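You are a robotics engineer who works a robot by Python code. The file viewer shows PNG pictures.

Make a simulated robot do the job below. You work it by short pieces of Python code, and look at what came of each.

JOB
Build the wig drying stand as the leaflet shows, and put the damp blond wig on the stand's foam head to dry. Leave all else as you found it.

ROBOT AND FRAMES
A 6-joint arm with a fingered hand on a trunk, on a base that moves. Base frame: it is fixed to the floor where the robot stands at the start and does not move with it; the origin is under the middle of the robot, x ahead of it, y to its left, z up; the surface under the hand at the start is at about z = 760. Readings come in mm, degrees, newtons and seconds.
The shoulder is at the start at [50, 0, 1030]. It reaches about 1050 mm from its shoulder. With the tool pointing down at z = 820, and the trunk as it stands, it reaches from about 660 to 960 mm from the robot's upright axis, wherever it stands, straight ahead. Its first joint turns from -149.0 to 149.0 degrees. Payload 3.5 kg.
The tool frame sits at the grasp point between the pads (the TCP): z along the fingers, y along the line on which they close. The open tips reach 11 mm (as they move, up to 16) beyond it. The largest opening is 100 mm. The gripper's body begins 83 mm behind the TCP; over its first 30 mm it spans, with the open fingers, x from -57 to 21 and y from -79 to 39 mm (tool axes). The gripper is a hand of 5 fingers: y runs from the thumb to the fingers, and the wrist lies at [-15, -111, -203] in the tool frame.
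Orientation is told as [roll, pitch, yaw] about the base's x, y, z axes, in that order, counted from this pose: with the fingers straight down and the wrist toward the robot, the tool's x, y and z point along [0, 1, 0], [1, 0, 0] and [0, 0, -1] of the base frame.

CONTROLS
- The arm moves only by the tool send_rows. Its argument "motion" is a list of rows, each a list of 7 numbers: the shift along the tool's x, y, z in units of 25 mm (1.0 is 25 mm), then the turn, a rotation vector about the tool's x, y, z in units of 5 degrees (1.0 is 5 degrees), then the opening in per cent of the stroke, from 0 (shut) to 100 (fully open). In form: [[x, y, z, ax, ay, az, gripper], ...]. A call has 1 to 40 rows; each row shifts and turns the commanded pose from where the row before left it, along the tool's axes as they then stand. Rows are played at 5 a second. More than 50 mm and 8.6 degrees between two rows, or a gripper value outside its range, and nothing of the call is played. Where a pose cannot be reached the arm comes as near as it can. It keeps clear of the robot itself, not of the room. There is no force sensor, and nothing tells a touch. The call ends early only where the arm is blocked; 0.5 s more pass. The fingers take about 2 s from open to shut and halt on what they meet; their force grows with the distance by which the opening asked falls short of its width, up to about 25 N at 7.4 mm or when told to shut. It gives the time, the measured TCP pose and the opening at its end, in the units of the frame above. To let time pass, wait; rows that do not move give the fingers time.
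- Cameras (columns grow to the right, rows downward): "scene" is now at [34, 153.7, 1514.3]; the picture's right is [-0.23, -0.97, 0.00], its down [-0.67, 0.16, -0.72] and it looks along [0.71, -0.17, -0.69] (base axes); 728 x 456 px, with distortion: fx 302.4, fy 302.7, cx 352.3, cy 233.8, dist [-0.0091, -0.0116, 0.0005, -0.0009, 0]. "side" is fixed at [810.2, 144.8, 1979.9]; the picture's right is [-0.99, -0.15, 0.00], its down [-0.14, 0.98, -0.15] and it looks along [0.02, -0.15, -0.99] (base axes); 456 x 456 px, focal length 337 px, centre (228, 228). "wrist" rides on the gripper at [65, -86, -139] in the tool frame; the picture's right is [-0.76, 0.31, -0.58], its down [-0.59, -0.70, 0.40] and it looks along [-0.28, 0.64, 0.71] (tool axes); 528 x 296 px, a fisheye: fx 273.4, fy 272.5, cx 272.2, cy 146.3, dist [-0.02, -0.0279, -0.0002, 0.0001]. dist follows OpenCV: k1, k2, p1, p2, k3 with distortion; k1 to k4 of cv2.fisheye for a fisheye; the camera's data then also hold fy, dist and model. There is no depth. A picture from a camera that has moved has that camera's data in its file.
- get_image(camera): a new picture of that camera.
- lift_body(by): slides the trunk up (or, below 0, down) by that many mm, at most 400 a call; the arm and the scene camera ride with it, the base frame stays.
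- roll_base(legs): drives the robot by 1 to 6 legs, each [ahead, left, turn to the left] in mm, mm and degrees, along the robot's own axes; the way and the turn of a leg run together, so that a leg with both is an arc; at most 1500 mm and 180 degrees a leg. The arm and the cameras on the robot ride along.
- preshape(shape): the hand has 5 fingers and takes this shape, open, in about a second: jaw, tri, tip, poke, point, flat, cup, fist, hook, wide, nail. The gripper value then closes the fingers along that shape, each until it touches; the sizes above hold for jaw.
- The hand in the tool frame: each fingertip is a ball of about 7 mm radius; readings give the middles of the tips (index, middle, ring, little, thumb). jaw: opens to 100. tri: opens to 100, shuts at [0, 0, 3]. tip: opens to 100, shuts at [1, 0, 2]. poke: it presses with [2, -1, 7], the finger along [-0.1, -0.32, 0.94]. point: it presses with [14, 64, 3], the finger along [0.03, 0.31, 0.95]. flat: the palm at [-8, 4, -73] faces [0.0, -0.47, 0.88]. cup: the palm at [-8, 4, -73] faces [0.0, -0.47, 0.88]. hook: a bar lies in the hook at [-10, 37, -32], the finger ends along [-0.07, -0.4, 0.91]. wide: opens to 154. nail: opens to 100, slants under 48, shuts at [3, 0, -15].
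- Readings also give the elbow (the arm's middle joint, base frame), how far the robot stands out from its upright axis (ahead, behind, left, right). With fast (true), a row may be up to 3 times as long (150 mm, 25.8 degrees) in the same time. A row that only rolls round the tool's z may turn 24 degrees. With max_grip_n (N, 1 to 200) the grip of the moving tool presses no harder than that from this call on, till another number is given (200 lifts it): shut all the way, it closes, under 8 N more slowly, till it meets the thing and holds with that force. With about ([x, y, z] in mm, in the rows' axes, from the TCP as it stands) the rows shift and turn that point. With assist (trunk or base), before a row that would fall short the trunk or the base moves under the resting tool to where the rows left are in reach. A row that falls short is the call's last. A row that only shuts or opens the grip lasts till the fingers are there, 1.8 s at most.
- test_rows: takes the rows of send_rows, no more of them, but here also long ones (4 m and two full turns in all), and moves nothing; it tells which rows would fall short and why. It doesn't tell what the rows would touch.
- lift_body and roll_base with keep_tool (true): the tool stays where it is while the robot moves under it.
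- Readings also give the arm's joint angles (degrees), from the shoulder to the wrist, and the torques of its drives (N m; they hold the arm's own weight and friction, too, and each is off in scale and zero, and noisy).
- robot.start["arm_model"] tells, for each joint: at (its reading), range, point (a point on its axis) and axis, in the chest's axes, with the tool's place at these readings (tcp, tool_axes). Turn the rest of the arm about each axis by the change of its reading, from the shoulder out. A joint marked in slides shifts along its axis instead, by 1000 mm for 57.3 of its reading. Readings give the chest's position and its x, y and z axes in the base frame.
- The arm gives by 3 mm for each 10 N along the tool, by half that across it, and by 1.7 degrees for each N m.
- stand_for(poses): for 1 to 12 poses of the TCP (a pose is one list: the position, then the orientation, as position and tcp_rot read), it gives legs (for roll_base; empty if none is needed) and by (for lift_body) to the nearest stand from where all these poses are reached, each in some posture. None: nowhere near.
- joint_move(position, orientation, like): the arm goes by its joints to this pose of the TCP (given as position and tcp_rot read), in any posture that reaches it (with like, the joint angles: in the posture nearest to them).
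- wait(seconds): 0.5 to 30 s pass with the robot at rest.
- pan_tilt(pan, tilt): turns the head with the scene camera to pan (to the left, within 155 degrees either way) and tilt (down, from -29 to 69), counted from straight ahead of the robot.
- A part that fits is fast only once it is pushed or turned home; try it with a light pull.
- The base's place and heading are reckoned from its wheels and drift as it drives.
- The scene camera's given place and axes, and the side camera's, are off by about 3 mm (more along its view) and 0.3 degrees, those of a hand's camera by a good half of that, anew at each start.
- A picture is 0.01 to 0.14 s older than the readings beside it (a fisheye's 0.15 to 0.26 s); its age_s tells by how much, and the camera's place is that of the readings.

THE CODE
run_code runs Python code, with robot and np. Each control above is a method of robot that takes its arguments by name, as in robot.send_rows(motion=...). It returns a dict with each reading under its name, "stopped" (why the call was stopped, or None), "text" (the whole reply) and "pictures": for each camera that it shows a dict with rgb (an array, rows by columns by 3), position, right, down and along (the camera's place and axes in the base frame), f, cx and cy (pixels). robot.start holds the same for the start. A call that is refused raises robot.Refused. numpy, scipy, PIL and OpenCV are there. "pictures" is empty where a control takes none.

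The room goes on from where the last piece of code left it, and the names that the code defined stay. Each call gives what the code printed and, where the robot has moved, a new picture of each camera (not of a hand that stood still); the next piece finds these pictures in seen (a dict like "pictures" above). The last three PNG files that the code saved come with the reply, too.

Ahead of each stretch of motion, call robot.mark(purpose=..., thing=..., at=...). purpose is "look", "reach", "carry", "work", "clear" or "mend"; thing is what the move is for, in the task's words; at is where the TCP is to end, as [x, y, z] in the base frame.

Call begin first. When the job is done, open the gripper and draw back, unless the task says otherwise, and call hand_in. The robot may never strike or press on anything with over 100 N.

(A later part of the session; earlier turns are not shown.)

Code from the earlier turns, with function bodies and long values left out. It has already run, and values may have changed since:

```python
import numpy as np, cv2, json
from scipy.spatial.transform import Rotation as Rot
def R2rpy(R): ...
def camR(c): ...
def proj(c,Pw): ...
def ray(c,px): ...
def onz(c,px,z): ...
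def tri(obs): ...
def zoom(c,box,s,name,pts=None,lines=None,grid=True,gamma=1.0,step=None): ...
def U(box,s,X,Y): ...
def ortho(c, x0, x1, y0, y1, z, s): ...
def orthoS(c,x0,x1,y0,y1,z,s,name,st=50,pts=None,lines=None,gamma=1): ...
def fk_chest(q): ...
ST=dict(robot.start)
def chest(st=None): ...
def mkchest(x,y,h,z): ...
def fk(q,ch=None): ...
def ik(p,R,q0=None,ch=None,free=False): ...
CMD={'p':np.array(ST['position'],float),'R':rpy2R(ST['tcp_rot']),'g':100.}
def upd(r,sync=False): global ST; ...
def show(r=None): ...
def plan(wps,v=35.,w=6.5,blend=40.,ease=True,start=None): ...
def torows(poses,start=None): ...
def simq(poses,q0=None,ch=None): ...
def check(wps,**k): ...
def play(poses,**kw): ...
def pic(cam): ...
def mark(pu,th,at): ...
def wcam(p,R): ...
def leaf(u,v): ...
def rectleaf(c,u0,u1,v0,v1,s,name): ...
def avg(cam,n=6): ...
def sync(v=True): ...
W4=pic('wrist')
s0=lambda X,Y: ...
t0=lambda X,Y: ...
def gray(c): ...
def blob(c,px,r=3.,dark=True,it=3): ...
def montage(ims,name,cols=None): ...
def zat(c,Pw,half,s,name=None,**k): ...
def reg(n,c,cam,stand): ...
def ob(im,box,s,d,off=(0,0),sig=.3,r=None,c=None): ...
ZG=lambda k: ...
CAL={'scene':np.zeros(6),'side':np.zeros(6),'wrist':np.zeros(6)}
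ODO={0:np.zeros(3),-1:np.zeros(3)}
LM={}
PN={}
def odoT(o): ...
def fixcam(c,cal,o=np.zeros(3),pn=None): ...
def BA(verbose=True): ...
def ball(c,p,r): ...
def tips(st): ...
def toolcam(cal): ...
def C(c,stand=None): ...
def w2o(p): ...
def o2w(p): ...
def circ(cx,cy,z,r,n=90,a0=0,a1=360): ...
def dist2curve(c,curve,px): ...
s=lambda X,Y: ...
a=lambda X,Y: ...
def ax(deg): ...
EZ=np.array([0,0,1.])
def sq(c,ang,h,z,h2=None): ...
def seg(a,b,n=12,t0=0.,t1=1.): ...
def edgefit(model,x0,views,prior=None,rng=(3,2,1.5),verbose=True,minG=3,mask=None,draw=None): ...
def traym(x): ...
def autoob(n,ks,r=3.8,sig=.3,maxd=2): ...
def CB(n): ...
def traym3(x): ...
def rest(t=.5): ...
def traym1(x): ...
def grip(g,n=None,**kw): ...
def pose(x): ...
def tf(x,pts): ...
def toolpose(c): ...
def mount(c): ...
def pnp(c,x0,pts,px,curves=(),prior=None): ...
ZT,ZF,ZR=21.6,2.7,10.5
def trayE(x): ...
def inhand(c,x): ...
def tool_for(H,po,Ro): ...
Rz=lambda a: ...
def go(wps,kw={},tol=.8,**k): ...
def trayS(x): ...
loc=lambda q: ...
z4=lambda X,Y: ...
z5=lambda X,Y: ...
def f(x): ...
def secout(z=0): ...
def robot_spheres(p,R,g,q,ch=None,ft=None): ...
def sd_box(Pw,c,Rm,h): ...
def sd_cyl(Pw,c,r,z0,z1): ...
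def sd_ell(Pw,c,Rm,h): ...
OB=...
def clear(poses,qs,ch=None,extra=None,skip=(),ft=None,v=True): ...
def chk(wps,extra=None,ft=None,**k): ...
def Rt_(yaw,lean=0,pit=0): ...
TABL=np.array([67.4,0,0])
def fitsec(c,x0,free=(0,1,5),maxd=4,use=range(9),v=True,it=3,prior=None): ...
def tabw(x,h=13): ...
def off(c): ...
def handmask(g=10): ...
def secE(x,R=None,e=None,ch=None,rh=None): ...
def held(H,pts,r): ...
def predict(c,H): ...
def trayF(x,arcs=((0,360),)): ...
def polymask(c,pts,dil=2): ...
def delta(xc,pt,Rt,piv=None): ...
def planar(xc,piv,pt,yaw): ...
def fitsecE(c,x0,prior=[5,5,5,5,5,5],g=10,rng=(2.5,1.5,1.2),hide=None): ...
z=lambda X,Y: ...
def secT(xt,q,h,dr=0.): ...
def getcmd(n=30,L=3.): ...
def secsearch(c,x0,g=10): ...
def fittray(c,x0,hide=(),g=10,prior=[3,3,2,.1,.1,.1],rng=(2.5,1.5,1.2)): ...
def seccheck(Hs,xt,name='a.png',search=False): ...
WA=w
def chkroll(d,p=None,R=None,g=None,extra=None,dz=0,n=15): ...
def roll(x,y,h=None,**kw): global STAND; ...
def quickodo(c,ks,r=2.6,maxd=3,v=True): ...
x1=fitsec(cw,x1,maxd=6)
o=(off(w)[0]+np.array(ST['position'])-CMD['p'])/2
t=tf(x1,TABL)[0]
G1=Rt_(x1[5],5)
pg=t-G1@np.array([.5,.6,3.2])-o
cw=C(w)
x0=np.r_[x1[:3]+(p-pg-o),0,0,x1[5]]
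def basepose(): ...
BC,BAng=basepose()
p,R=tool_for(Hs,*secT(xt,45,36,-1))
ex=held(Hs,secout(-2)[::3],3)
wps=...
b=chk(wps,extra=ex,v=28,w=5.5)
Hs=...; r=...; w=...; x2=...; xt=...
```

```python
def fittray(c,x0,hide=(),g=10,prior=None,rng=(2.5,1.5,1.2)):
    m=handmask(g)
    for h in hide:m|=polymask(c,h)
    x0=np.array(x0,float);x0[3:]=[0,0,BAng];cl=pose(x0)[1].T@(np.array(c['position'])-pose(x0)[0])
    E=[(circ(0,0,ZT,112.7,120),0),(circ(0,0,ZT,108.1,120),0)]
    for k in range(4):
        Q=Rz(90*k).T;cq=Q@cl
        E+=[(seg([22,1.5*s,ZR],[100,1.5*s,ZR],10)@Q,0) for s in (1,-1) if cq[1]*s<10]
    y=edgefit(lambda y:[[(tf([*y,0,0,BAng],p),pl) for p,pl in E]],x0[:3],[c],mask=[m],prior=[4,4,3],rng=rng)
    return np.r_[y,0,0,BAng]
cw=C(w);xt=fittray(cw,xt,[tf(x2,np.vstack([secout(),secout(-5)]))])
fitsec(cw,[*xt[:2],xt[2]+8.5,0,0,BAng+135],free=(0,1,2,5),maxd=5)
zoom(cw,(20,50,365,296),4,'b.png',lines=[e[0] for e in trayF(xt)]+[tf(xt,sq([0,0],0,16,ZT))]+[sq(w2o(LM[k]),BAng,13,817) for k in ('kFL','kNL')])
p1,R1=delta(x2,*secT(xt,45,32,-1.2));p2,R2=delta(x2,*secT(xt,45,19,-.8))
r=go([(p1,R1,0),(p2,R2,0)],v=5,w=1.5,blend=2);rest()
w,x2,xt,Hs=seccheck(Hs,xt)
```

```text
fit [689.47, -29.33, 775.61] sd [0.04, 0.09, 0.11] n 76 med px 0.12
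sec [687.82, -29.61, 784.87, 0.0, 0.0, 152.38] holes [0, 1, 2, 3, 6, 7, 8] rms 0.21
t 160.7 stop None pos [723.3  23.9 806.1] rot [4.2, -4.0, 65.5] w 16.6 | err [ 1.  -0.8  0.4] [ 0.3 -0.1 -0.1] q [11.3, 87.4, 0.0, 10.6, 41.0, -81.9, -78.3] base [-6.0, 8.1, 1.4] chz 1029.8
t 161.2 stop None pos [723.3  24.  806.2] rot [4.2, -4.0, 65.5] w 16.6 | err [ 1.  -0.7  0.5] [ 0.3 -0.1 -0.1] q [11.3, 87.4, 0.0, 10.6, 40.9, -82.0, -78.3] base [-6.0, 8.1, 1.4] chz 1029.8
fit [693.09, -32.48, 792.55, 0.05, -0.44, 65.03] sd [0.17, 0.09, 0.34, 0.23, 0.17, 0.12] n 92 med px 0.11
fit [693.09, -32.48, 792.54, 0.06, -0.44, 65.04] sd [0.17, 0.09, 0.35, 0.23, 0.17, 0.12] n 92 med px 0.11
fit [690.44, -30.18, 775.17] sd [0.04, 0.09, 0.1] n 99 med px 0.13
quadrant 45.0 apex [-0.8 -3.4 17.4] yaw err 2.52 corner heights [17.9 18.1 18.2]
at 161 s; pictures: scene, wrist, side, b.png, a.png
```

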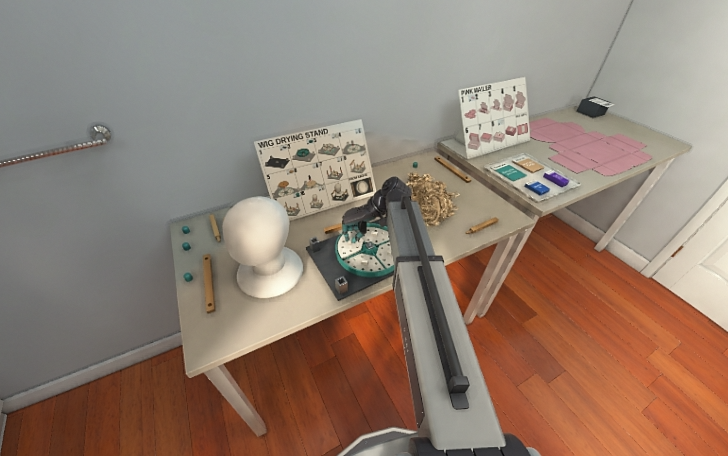

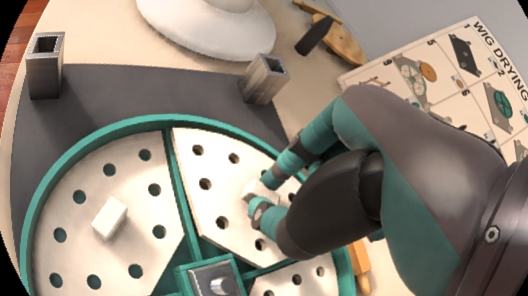

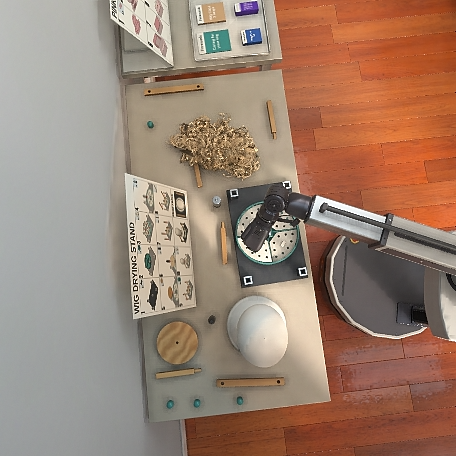

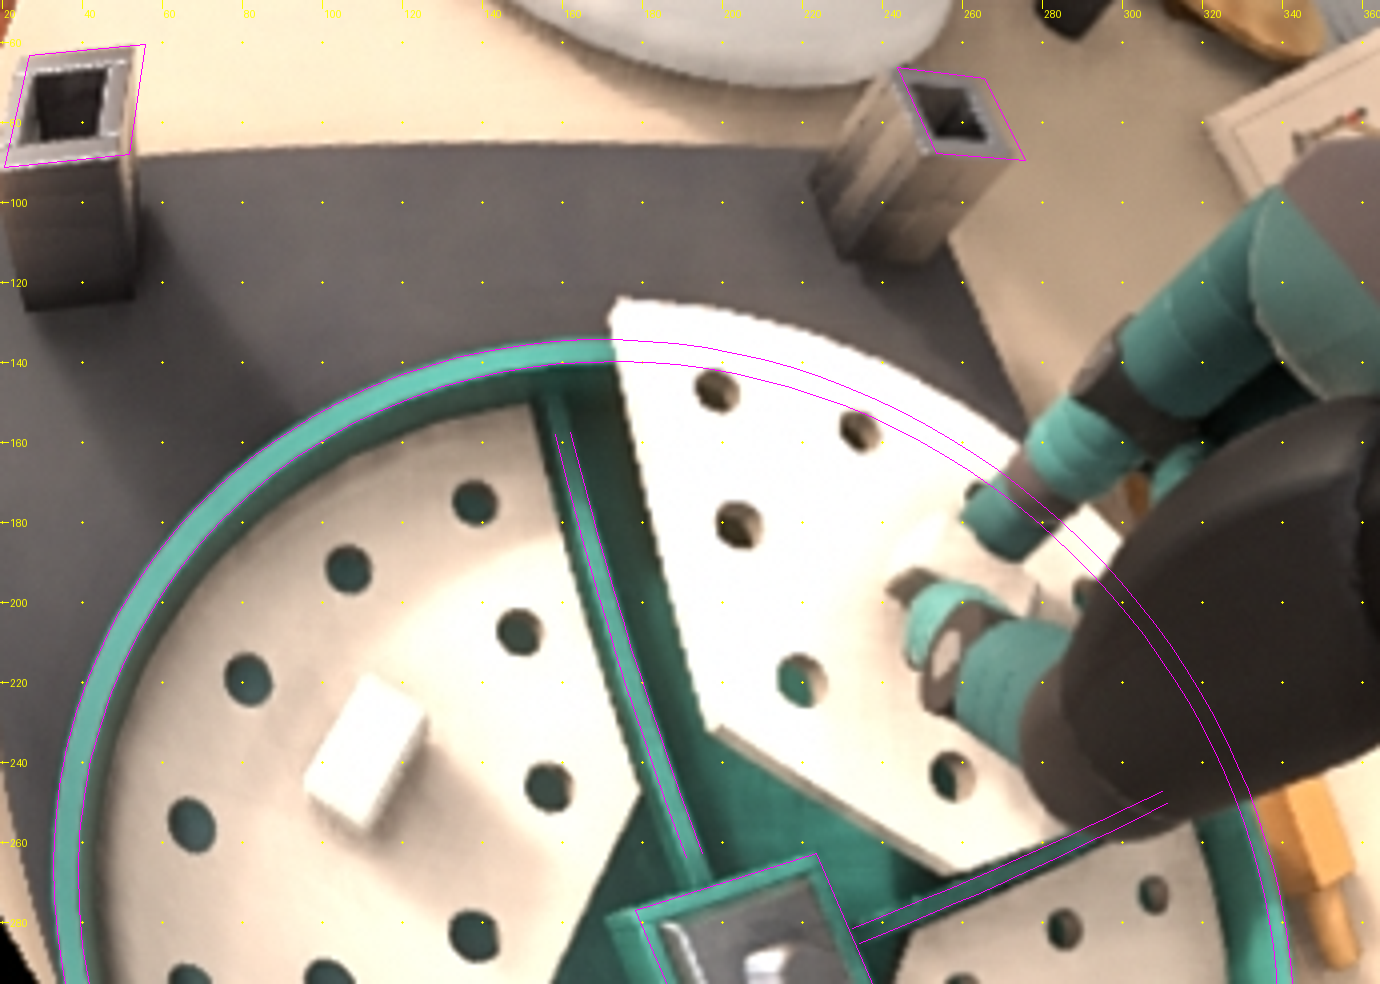

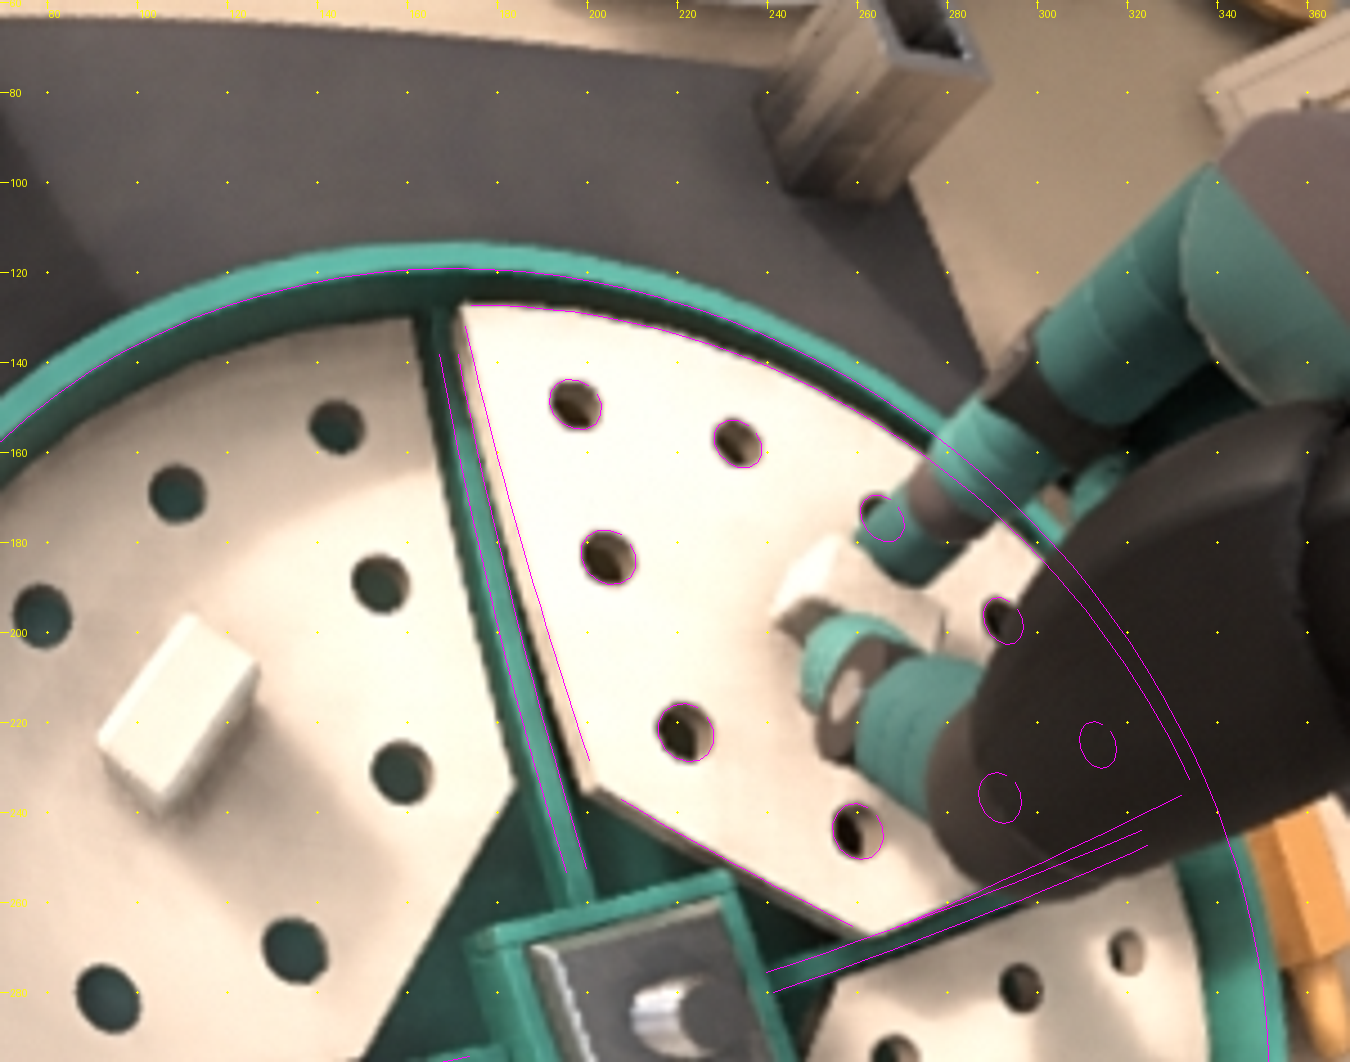

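```python
p2,R2=delta(x2,*secT(xt,45,6.5,.6))
r=go([(p2+11*EZ,R2,0),(p2+10.5*EZ,R2,0),(p2,R2,0)],v=3.5,w=1,blend=0,ease=False);rest()
w,x2,xt,Hs=seccheck(Hs,xt)
```

```text
t 162.7 stop None pos [722.6  26.5 796.9] rot [4.1, -3.4, 63.0] w 16.6 | err [0.2 0.2 2.6] [ 0.1 -0.1 -0. ] q [10.9, 86.6, 0.0, 10.3, 40.3, -79.5, -76.5] base [-6.0, 8.1, 1.4] chz 1029.9
t 163.2 stop None pos [722.8  26.5 796.9] rot [4.1, -3.4, 63.0] w 16.6 | err [0.4 0.2 2.6] [ 0.1 -0.1 -0. ] q [10.9, 86.6, 0.0, 10.3, 40.3, -79.5, -76.5] base [-6.0, 8.1, 1.4] chz 1029.8
fit [691.69, -29.07, 783.99, 0.24, -0.36, 63.59] sd [0.17, 0.09, 0.33, 0.24, 0.17, 0.12] n 90 med px 0.15
fit [691.69, -29.07, 783.99, 0.25, -0.36, 63.59] sd [0.17, 0.09, 0.33, 0.24, 0.17, 0.12] n 90 med px 0.15
fit [690.48, -29.4, 775.49] sd [0.04, 0.08, 0.09] n 96 med px 0.11
quadrant 45.0 apex [ 0.9 -0.9  8.5] yaw err 1.08 corner heights [8.7 9.3 9.2]
at 163 s; pictures: scene, wrist, side, a.png
```

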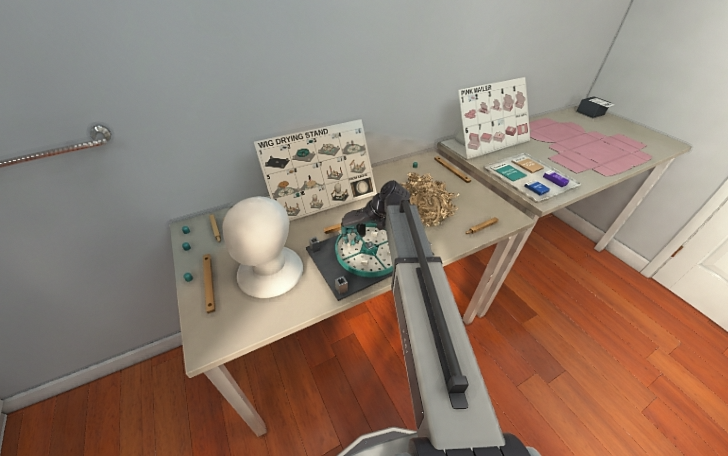

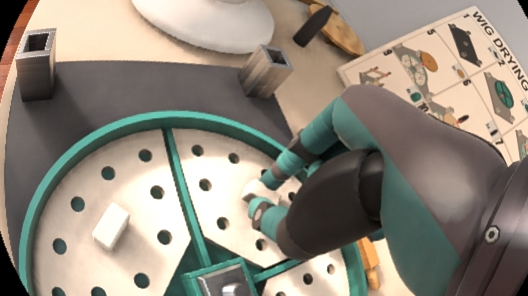

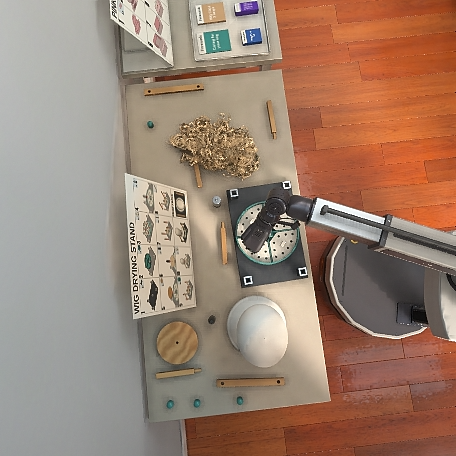

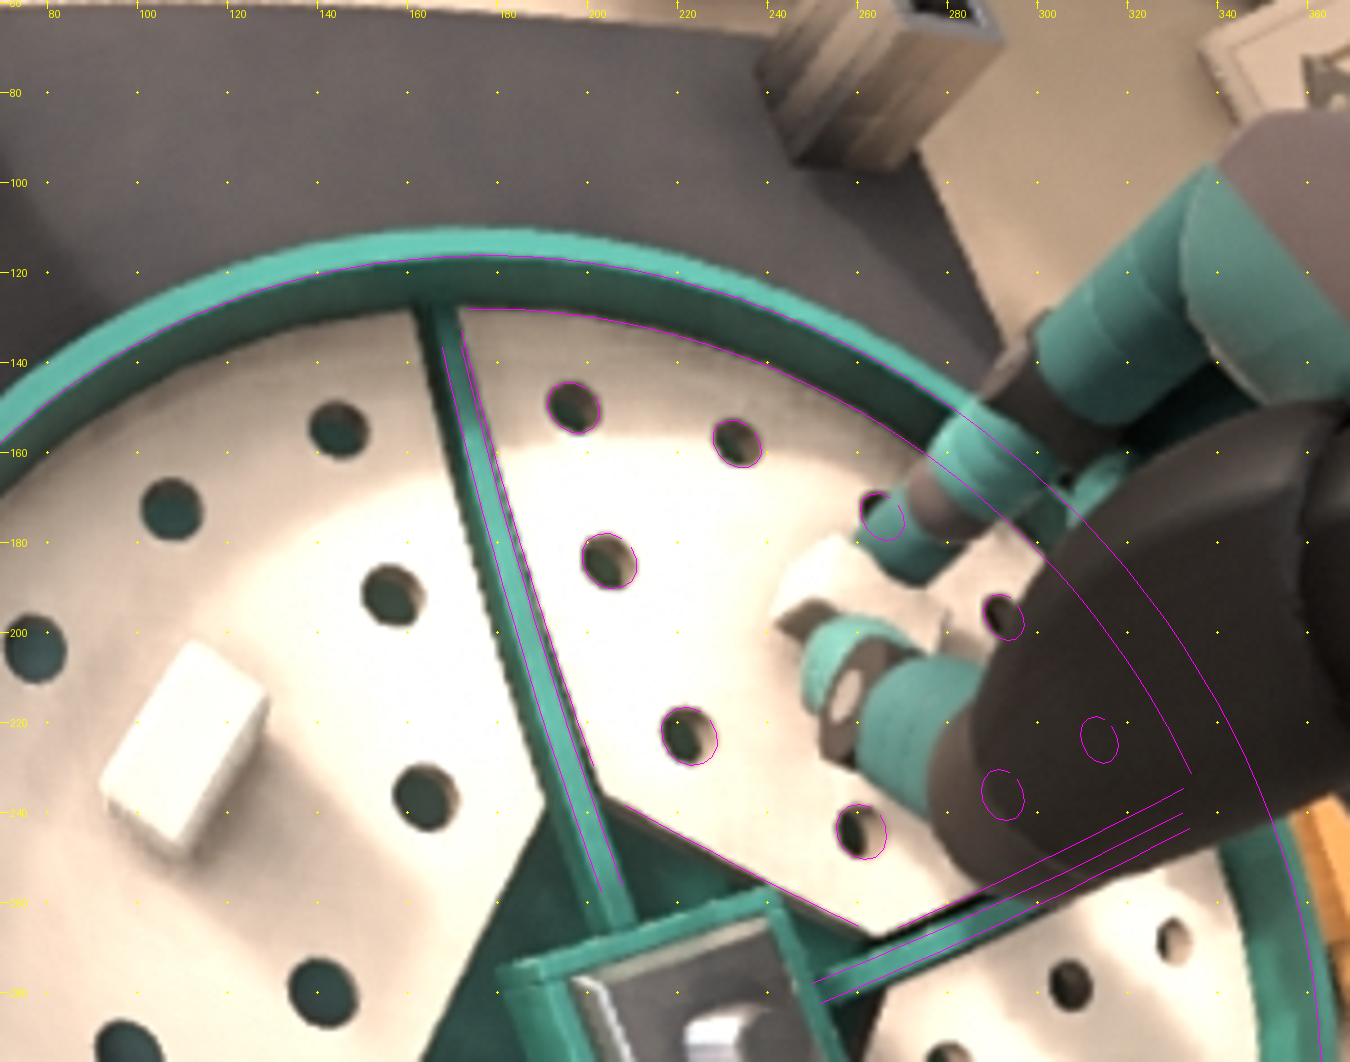

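```python
TRC=np.array([690.4,-29.5,0])
mark('clear','perforated plate',CMD['p']+60*EZ)
r=go([(CMD['p']+2.5*EZ,None,26)],v=3,ease=False);grip(30)
def sil(c,x,r0,z0,r1,z1,n=10,t0=.08,t1=.92):
    p,R=pose(x);l=R.T@(np.array(c['position'])-p);ph=np.arctan2(l[1],l[0]);d=np.hypot(*l[:2]);ra=r0+(r1-r0)*(l[2]-z0)/(z1-z0);al=np.arccos(np.clip(ra/d,-1,1))
    return [tf(x,seg([r0*np.cos(a),r0*np.sin(a),z0],[r1*np.cos(a),r1*np.sin(a),z1],n,t0,t1)) for a in (ph-al,ph+al)]
def arc(c,x,r,z,a0=-80,a1=80,n=12):
    p,R=pose(x);l=R.T@(np.array(c['position'])-p);ph=np.degrees(np.arctan2(l[1],l[0]));return tf(x,circ(0,0,z,r,n,ph+a0,ph+a1))
def colE(c,x,r=14.5,h=62,hb=14,rs=4,hs=20):
    return [(s,0) for s in sil(c,x,r,0,r,h,14)]+[(arc(c,x,r,0,-65,65),0),(arc(c,x,r,hb,-65,65),0),(arc(c,x,r,h,-70,70),0),(arc(c,x,r,h,95,150,5),0),(arc(c,x,r,h,-150,-95,5),0)]+[(s,0) for s in sil(c,x,rs,h,rs,h+hs,5,.3,.85)]+[(arc(c,x,rs-.8,h+hs,130,230,5),0)]
def CW(c,stand): return fixcam(c,CAL[c.get('cam','wrist')],ODO[stand])
vs=[fixcam(W4,CAL['wrist'],ODO[1],PN['W4']),CW(WA,1)]
y=edgefit(lambda y:[colE(v,[y[0],y[1],761,0,0,0],*y[2:]) for v in vs],[*LM['col'][:2],14.5,62,14,4,20],vs,prior=[3,3,2,3,3,1,4],rng=(3,2,1.2));COLP=y[2:];COLW=np.array([y[0],y[1],761])
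montage([zoom(vs[0],(55,0,115,80),9,None,lines=[e[0] for e in colE(vs[0],[*COLW,0,0,0],*COLP)]),zoom(vs[1],(255,25,335,105),9,None,lines=[e[0] for e in colE(vs[1],[*COLW,0,0,0],*COLP)])],'a.png')
```

```text
t 163.8 stop None pos [723.   26.9 798.4] rot [4.1, -3.4, 63.0] w 18.9 | err [0.6 0.6 1.6] [ 0.1 -0.1 -0. ] q [10.9, 86.7, 0.0, 10.3, 40.2, -79.6, -76.5] base [-6.0, 8.1, 1.4] chz 1029.8
t 164.7 stop None pos [723.   26.9 798.6] rot [4.1, -3.4, 63.0] w 34.4 | err [0.6 0.6 1.8] [ 0.1 -0.1 -0. ] q [10.9, 86.7, 0.0, 10.3, 40.3, -79.6, -76.5] base [-6.0, 8.1, 1.4] chz 1029.8
tips [[-0.4, 25.0, 3.8], [-7.0, -13.0, -36.7], [-24.0, -17.5, -44.4], [-33.2, -15.9, -53.2], [0.3, -22.5, 3.0]]
fit [888.82, -121.89, 14.79, 60.42, 15.75, 3.4, 18.2] sd [0.07, 0.06, 0.05, 0.13, 0.24, 0.17, 0.23] n 149 med px 0.18
at 165 s; pictures: scene, wrist, side, a.png
```

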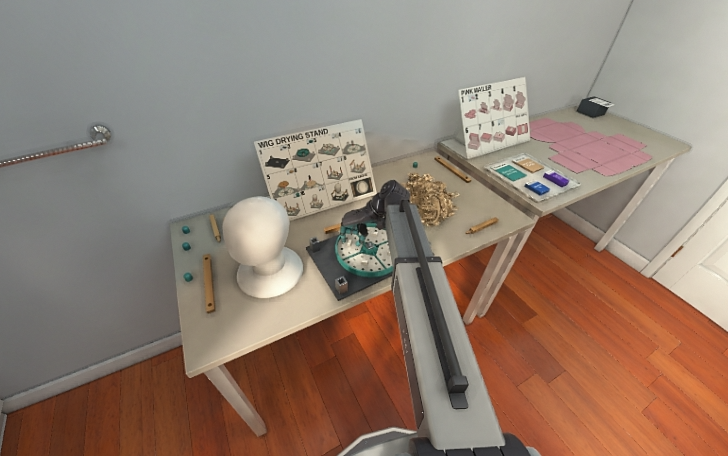

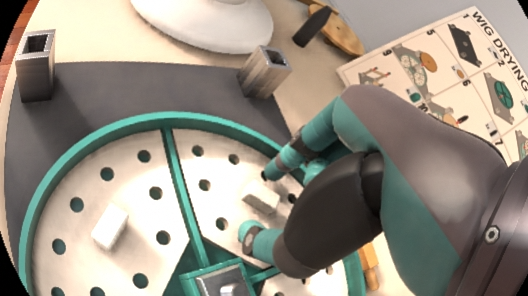

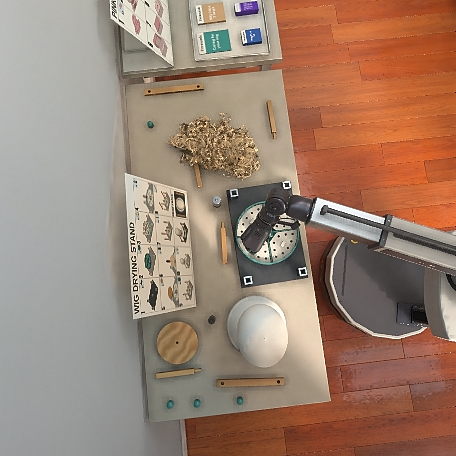

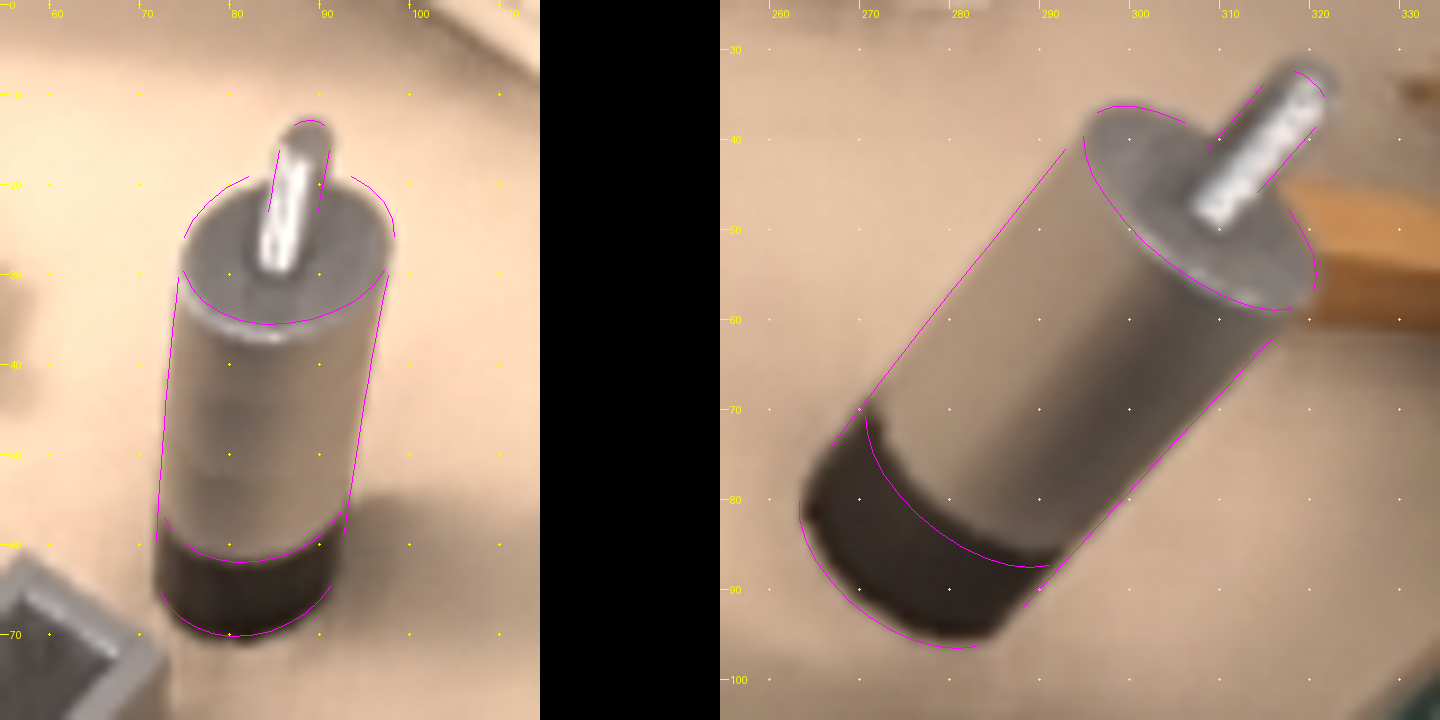

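```python
pp=CMD['p'].copy()
r=go([(pp+[0,0,30],None,30),(pp+[40,-35,72],Rt_(50,0),30)],v=25,blend=15)
r=robot.preshape(shape='tri');upd(r);CMD['g']=100
cc=w2o(COLW);G=Rt_(18,-10);pg=np.array([cc[0],cc[1],809.]);mark('reach','column',pg)
wps=[(pg+[-20,15,72],G,60),(pg+[0,0,45],G,52)]
sync();chk(wps+[(pg,G,52)]);r=go(wps,v=25);rest();print(ST['fingertips'])
w=pic('wrist');cw=C(w)
y=edgefit(lambda y:[colE(cw,[y[0],y[1],y[2],0,0,0],*COLP)],[cc[0],cc[1],761],[cw],prior=[3,3,1],rng=(4,2,1.2),mask=[handmask(52)])
zoom(cw,(160,140,330,296),6,'a.png',lines=[e[0] for e in colE(cw,[*y,0,0,0],*COLP)])
```

```text
t 166.4 stop None pos [766.3  -8.  868.8] rot [-0.2, -0.2, 50.1] w 31.2 | err [3.9 0.7 0. ] [ 0.  -0.3  0.1] q [11.3, 93.6, 0.0, 11.0, 32.8, -75.6, -63.6] base [-6.0, 8.1, 1.4] chz 1029.8
cmd [762.8  -8.6 869.1] [-0.  -0.1 50.1] shift [0.4 0.1 0.4] meas-cmd [ 3.4  0.8 -0.6] [-0.  -0.2  0. ]
9 rows; max ik err 0.0 qmin [ 11.1  88.6   0.   11.1  10.9 -73.7 -61.4] qmax [ 11.9  94.3   0.   15.1  31.3 -52.1 -34.2] max step [0.7 2.1 0.  1.  4.9 3.8 6.3] end [ 11.9  88.6   0.   15.1  12.2 -52.1 -36.5]
clear {'table': (38, 8, 11), 'column': (3, 8, 19), 'sockets': (10, 8, 13)}
t 169.6 stop None pos [ 888.  -111.3  852.4] rot [-9.9, -0.1, 17.9] w 52.8 | err [ 0.8 -1.  -1.6] [ 0.1 -0.1 -0.1] q [12.0, 92.0, 0.0, 15.2, 12.0, -55.3, -35.8] base [-6.0, 8.1, 1.4] chz 1029.8
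t 170.1 stop None pos [ 887.9 -111.2  852.4] rot [-10.0, -0.1, 17.9] w 52.3 | err [ 0.7 -0.9 -1.6] [ 0.  -0.1 -0.1] q [12.0, 92.0, 0.0, 15.2, 12.0, -55.3, -35.8] base [-6.0, 8.1, 1.4] chz 1029.8
[[8.7, 33.2, 4.9], [-9.6, 33.4, 4.5], [-23.7, -17.6, -41.2], [-33.3, -16.1, -47.4], [-0.2, -33.3, 3.0]]
fit [883.41, -110.93, 760.22] sd [0.23, 0.14, 0.45] n 67 med px 0.20
at 170 s; pictures: scene, wrist, side, a.png
```

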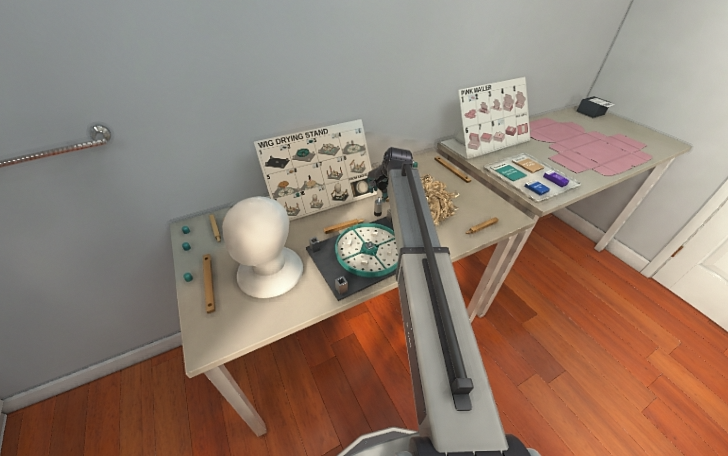

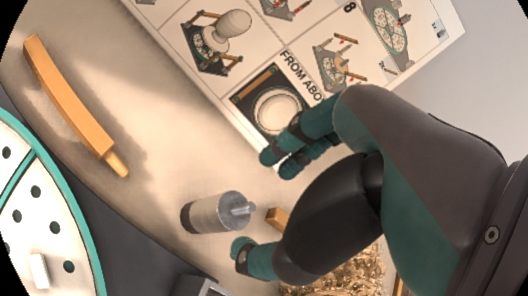

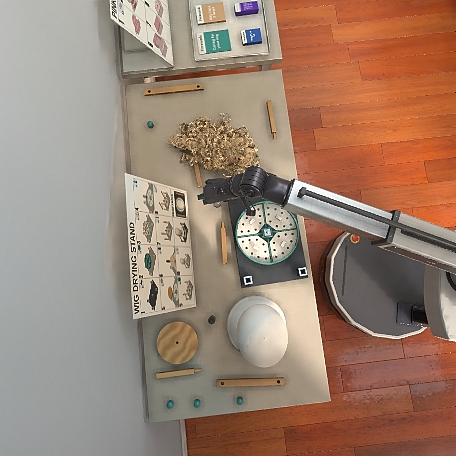

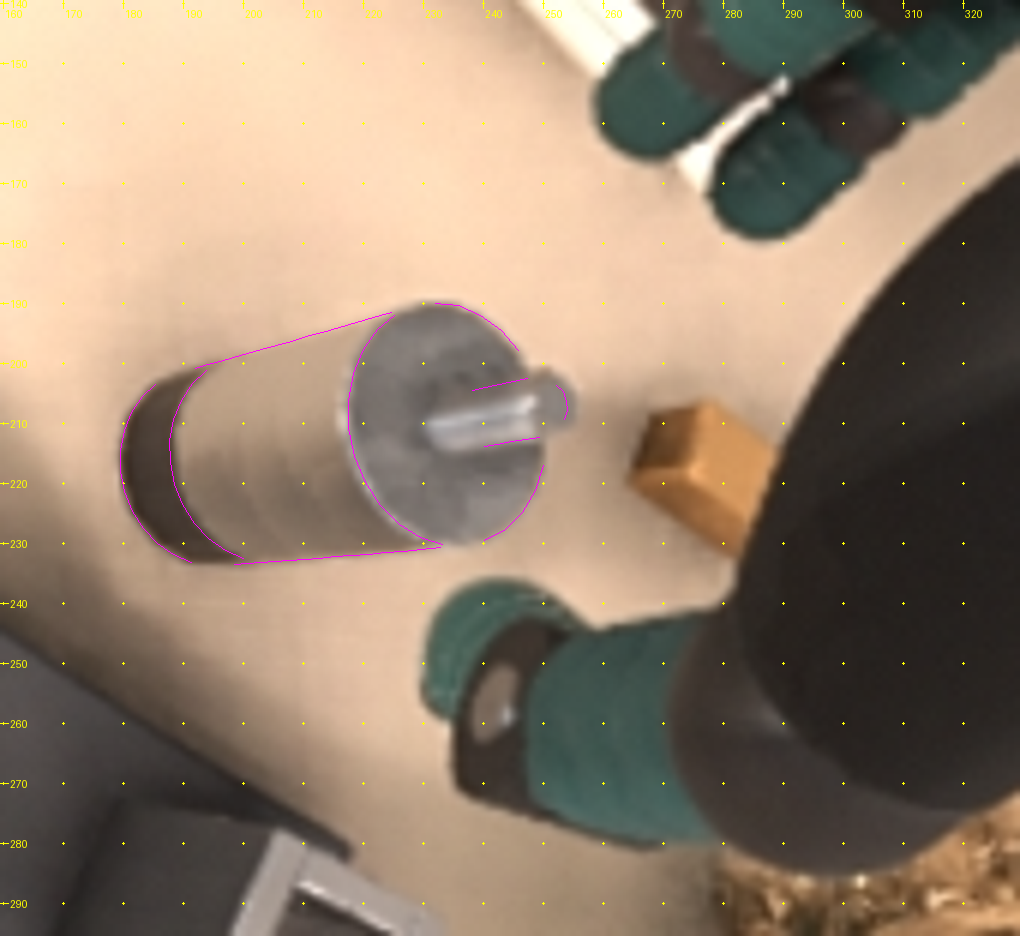

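```python
o=(off(w)[0]+np.array(ST['position'])-CMD['p'])/2;print(o)
t=np.array([y[0],y[1],806.5]);pg=t-G@np.array([0,.5,3.5])-o
r=go([(pg+25*EZ,G,48),(pg,G,46)],v=12,blend=5)
grip(0,20);rest(.8);print(ST['fingertips'])
mark('carry','column',[690,-29,850])
r=go([(pg+[0,0,45],None,0),(pg+[-30,15,88],None,0)],v=22,blend=15);r=rest();print(r['fingertips'])
w=pic('wrist');cw=C(w);p,R=toolpose(w)
def fitcyl(cw,x0,fn,g=30,prior=[3,3,3,4,4],rng=(4,2.5,1.5,1.2),extra=None):
    m=handmask(g) if extra is None else extra
    y=edgefit(lambda y:[fn(cw,[*y,0])],x0[:5],[cw],prior=prior,rng=rng,mask=[m]);return np.r_[y,0]
colF=lambda c,x:colE(c,x,*COLP)
xc=fitcyl(cw,np.r_[np.array([y[0],y[1],760.5])+(p-pg-o),0,0],colF);Hc=inhand(w,xc);print(Hc[0])
zoom(cw,(190,140,330,270),8,'a.png',lines=[e[0] for e in colF(cw,xc)])
```

```text
[-0.3 -0.1 -1.5]
t 171.8 stop None pos [ 882.7 -111.   810.9] rot [-10.0, -0.1, 17.9] w 46.4 | err [-0.4 -0.6 -0.5] [ 0.  -0.1 -0.1] q [12.1, 88.7, 0.0, 14.9, 12.6, -52.2, -36.7] base [-6.0, 8.1, 1.4] chz 1029.8
t 173.3 stop None pos [ 883.3 -109.7  811.1] rot [-10.0, -0.1, 17.9] w 23.6 | err [ 0.2  0.7 -0.3] [ 0.  -0.1 -0.1] q [12.0, 88.7, 0.0, 14.9, 12.5, -52.2, -36.7] base [-6.0, 8.1, 1.4] chz 1029.7
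tips [[9.2, 15.8, 3.1], [-8.6, 18.3, 3.9], [-22.9, -18.2, -43.9], [-33.1, -15.6, -52.6], [0.6, -17.7, 2.7]]
t 174.1 stop None pos [ 883.4 -109.7  811.3] rot [-10.0, -0.1, 17.9] w 19.2 | err [ 0.3  0.7 -0.1] [ 0.  -0.1 -0.1] q [12.0, 88.7, 0.0, 14.9, 12.6, -52.2, -36.7] base [-6.0, 8.1, 1.4] chz 1029.8
[[9.2, 15.0, 4.4], [-10.0, 18.5, 3.9], [-22.6, -19.8, -52.8], [-31.3, -17.1, -60.8], [0.6, -17.7, 2.7]]
t 175.9 stop None pos [853.7 -97.2 898.5] rot [-10.0, -0.2, 17.9] w 19.0 | err [ 0.6 -1.8 -0.9] [ 0.1 -0.2 -0.1] q [11.4, 95.7, 0.0, 13.3, 11.1, -58.8, -34.2] base [-6.0, 8.1, 1.4] chz 1029.8
t 176.4 stop None pos [853.9 -97.2 898.2] rot [-10.0, -0.1, 17.9] w 19.0 | err [ 0.8 -1.8 -1.2] [ 0.  -0.1 -0.1] q [11.5, 95.7, 0.0, 13.3, 11.1, -58.9, -34.2] base [-6.0, 8.1, 1.4] chz 1029.8
[[9.2, 15.0, 4.4], [-10.0, 18.5, 3.9], [-22.4, -18.7, -55.1], [-32.2, -17.2, -63.3], [0.1, -17.6, 1.1]]
fit [854.58, -101.39, 848.61, -0.41, 2.15] sd [0.73, 0.44, 1.42, 0.36, 0.65] n 33 med px 0.13
[ 3.5 -1.  49.8]
at 176 s; pictures: scene, wrist, side, a.png
```

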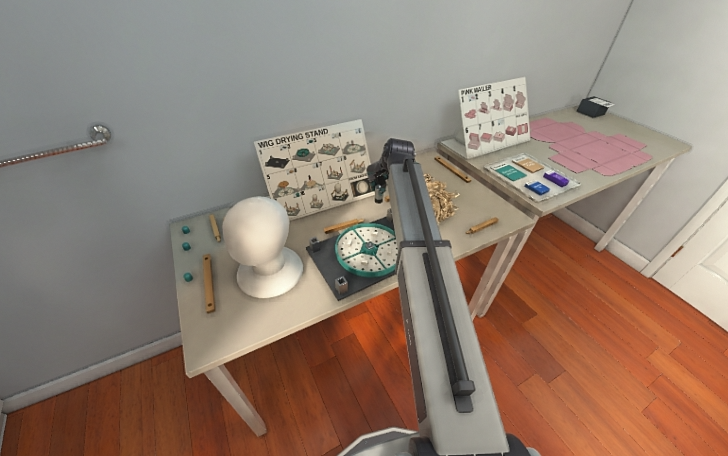

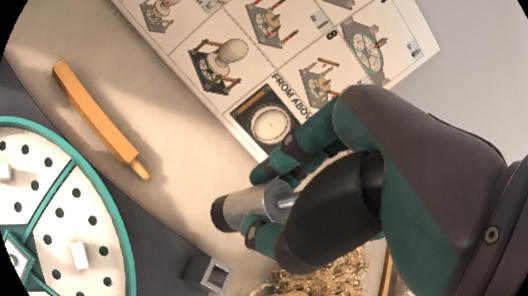

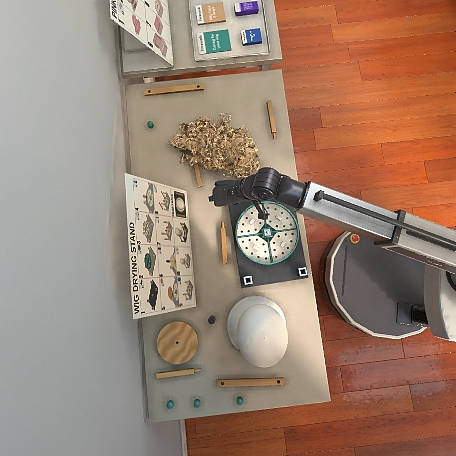

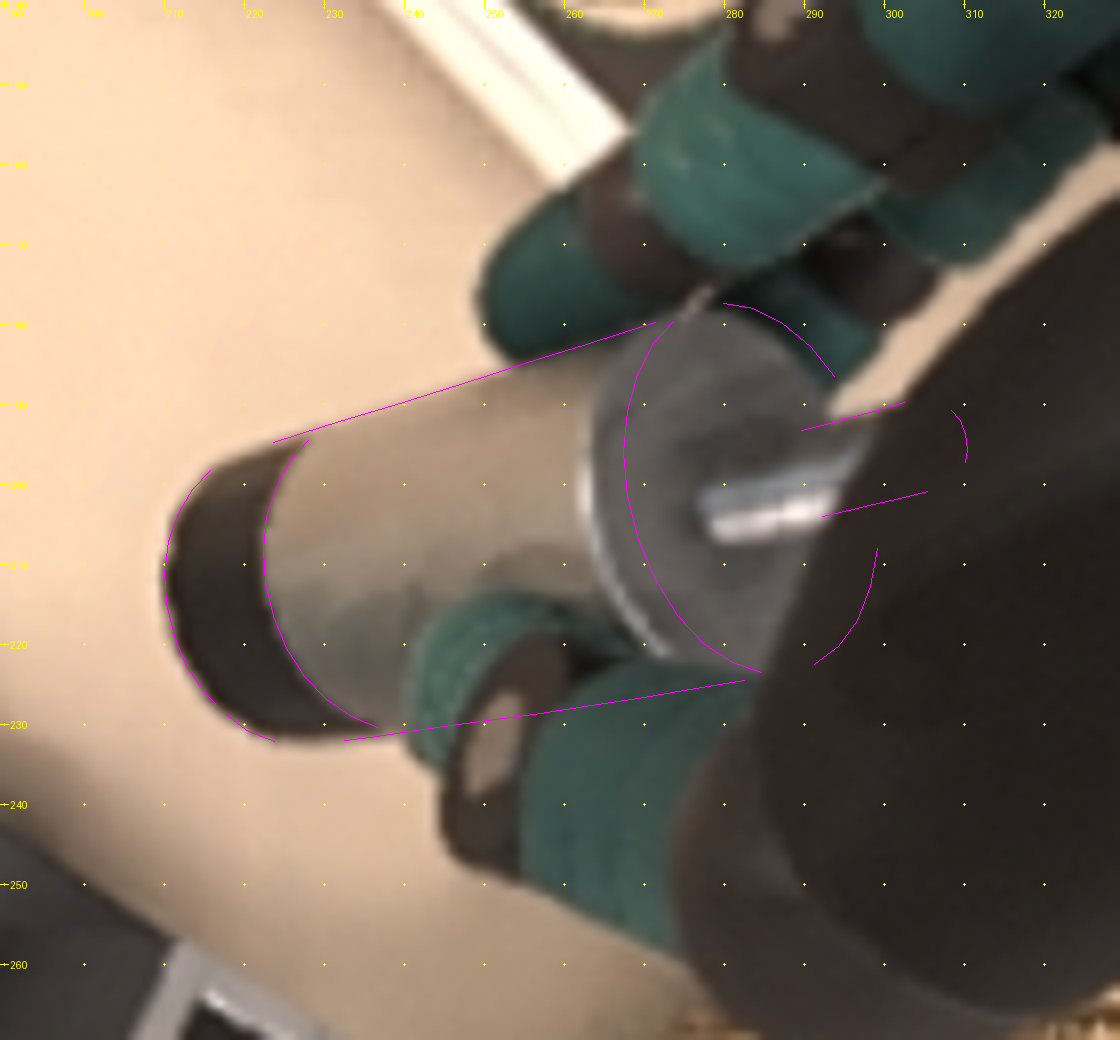

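```python
def pmask(*polys):
    m=np.zeros((296,528),np.uint8)
    for p in polys:cv2.fillPoly(m,[np.array(p,np.int32)],1)
    return m>0
THEN=[(282,232),(284,215),(296,191),(320,165),(345,150),(336,90),(380,81),(528,150),(528,296),(403,296),(381,242),(321,268),(297,270),(274,258)]
mc=pmask(THEN,[(239,222),(245,213),(256,212),(270,219),(285,222),(274,258),(243,247)])
def colE(c,x,r=14.5,h=62,hb=14,rs=4,hs=20):
    return [(s,0) for s in sil(c,x,r,0,r,h,14)]+[(arc(c,x,r,0,-65,65),0),(arc(c,x,r,hb,-65,65),0),(arc(c,x,r-.9,h,-70,70),0),(arc(c,x,r-.3,h-.3,95,150,5),0),(arc(c,x,r-.3,h-.3,-150,-95,5),0)]+[(s,0) for s in sil(c,x,rs,h,rs,h+hs,5,.3,.85)]
x0=xc.copy();x0[3:5]=[-1.5,-.5]
xc=fitcyl(cw,x0,colF,extra=mc,rng=(4,2.5,1.5,1.2));Hc=inhand(w,xc);print(Hc[0],Hc[0]+Hc[1]@[0,0,46])
zoom(cw,(190,160,320,250),9,'a.png',lines=[e[0] for e in colF(cw,xc)])
```

```text
fit [854.56, -101.51, 849.53, -2.4, -1.29] sd [0.31, 0.17, 0.53, 0.14, 0.2] n 43 med px 0.14
[ 3.3 -1.1 48.9] [-2.6 -1.3  3.3]
at 176 s; pictures: a.png
```

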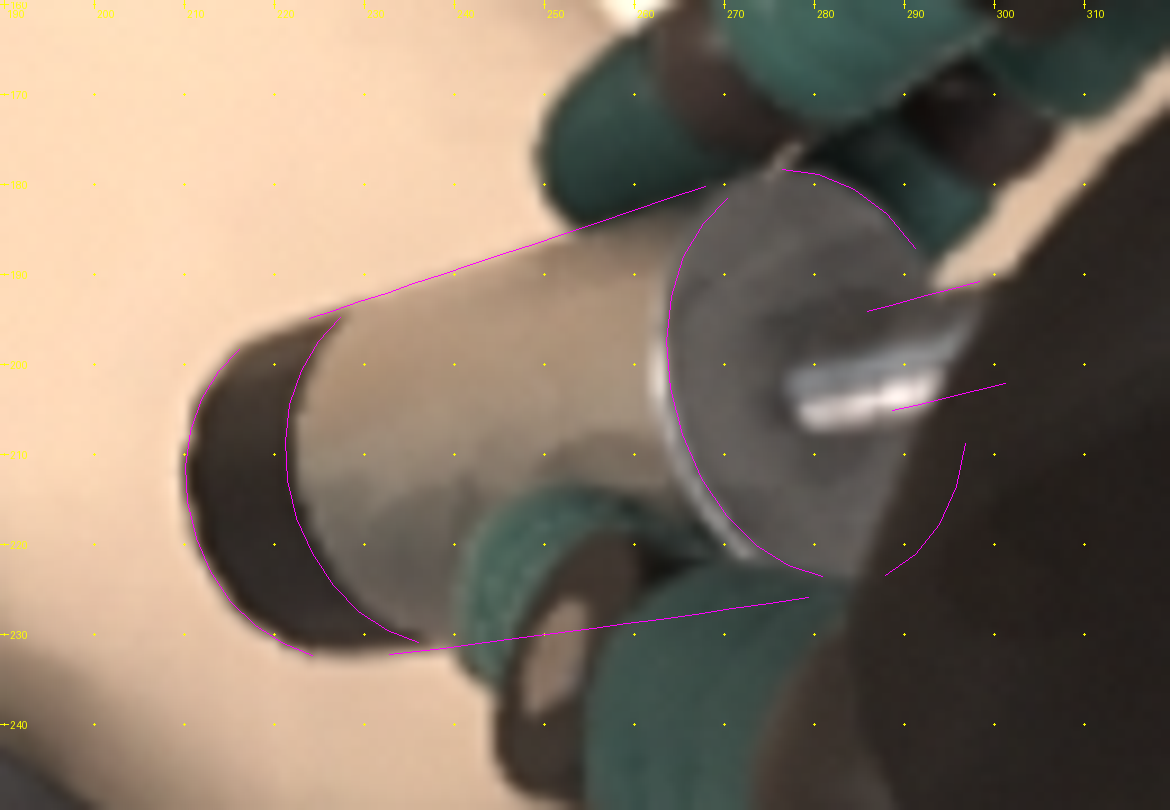

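```python
COLP=np.array([14.8,60.4,16.6,3.5,18.2])
def fitcylz(cw,x0,fn,m,prior=[3,3,4,4],rng=(3,2,1.5,1.2)):
    y=edgefit(lambda y:[fn(cw,[y[0],y[1],x0[2],y[2],y[3],0])],[x0[0],x0[1],x0[3],x0[4]],[cw],prior=prior,rng=rng,mask=[m]);return np.array([y[0],y[1],x0[2],y[2],y[3],0])
x0=xc.copy();x0[2]=toolpose(w)[0][2]-49.8;xc=fitcylz(cw,x0,colF,mc);Hc=inhand(w,xc);print(Hc[0])
def upright(H,po,R=None):
    """least turn of the tool that makes the held part's z vertical, with its origin at po"""
    R=CMD['R'] if R is None else R;a=R@H[1][:,2];v=np.cross(a,EZ);D=Rot.from_rotvec(v/max(np.linalg.norm(v),1e-9)*np.arccos(np.clip(a[2],-1,1))).as_matrix();R=D@R
    return np.array(po)-R@H[0],R
p,R=upright(Hc,[690.4,-29.5,824]);print(p,R2rpy(R))
del OB['column']
wps=[(p+[15,-6,22],R,0),(p,R,0)];chk(wps);r=go(wps,v=25);rest()
w=pic('wrist');cw=C(w);x0=predict(w,Hc);x0[3:]=[0,0,0];xc=fitcylz(cw,x0,colF,mc)
xt=fittray(cw,[690.4,-29.5,775.4,0,0,BAng],[tf(xc,np.vstack([circ(0,0,0,15),circ(0,0,60,15)]))],g=30)
zoom(cw,(170,160,300,270),9,'a.png',lines=[e[0] for e in colF(cw,xc)]+[sq(xt,BAng,11.7,xt[2]+24.5),circ(xt[0],xt[1],xt[2]+37.3,3.5)])
```

```text
fit [855.25, -101.89, -2.29, -1.1] sd [0.13, 0.11, 0.13, 0.14] n 54 med px 0.24
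[ 2.9 -0.6 50.1]
[689.9 -25.8 874. ] [-7.5  0.1 18. ]
7 rows; max ik err 0.0 qmin [  7.8  95.1   0.    3.5  10.4 -60.8 -33.6] qmax [ 11.   97.    0.   12.4  10.8 -58.8 -29.7] max step [0.7 1.2 0.  1.8 0.3 1.2 1. ] end [  7.8  95.1   0.    3.5  10.4 -58.8 -29.7]
clear {}
t 178.9 stop None pos [689.2 -25.5 874.7] rot [-7.4, 0.0, 17.9] w 19.0 | err [-0.7  0.3  0.7] [ 0.1 -0.1 -0.1] q [8.0, 95.0, 0.0, 3.5, 10.7, -58.8, -29.8] base [-6.0, 8.1, 1.4] chz 1029.8
t 179.4 stop None pos [689.5 -25.2 875. ] rot [-7.4, 0.1, 17.9] w 19.0 | err [-0.4  0.6  1. ] [ 0.1  0.  -0.1] q [7.9, 95.0, 0.0, 3.6, 10.6, -58.9, -29.7] base [-6.0, 8.1, 1.4] chz 1029.8
fit [690.18, -30.5, -0.14, 0.41] sd [0.16, 0.14, 0.19, 0.18] n 48 med px 0.31
fit [690.48, -29.43, 775.13] sd [0.07, 0.06, 0.13] n 136 med px 0.15
at 179 s; pictures: scene, wrist, side, a.png
```

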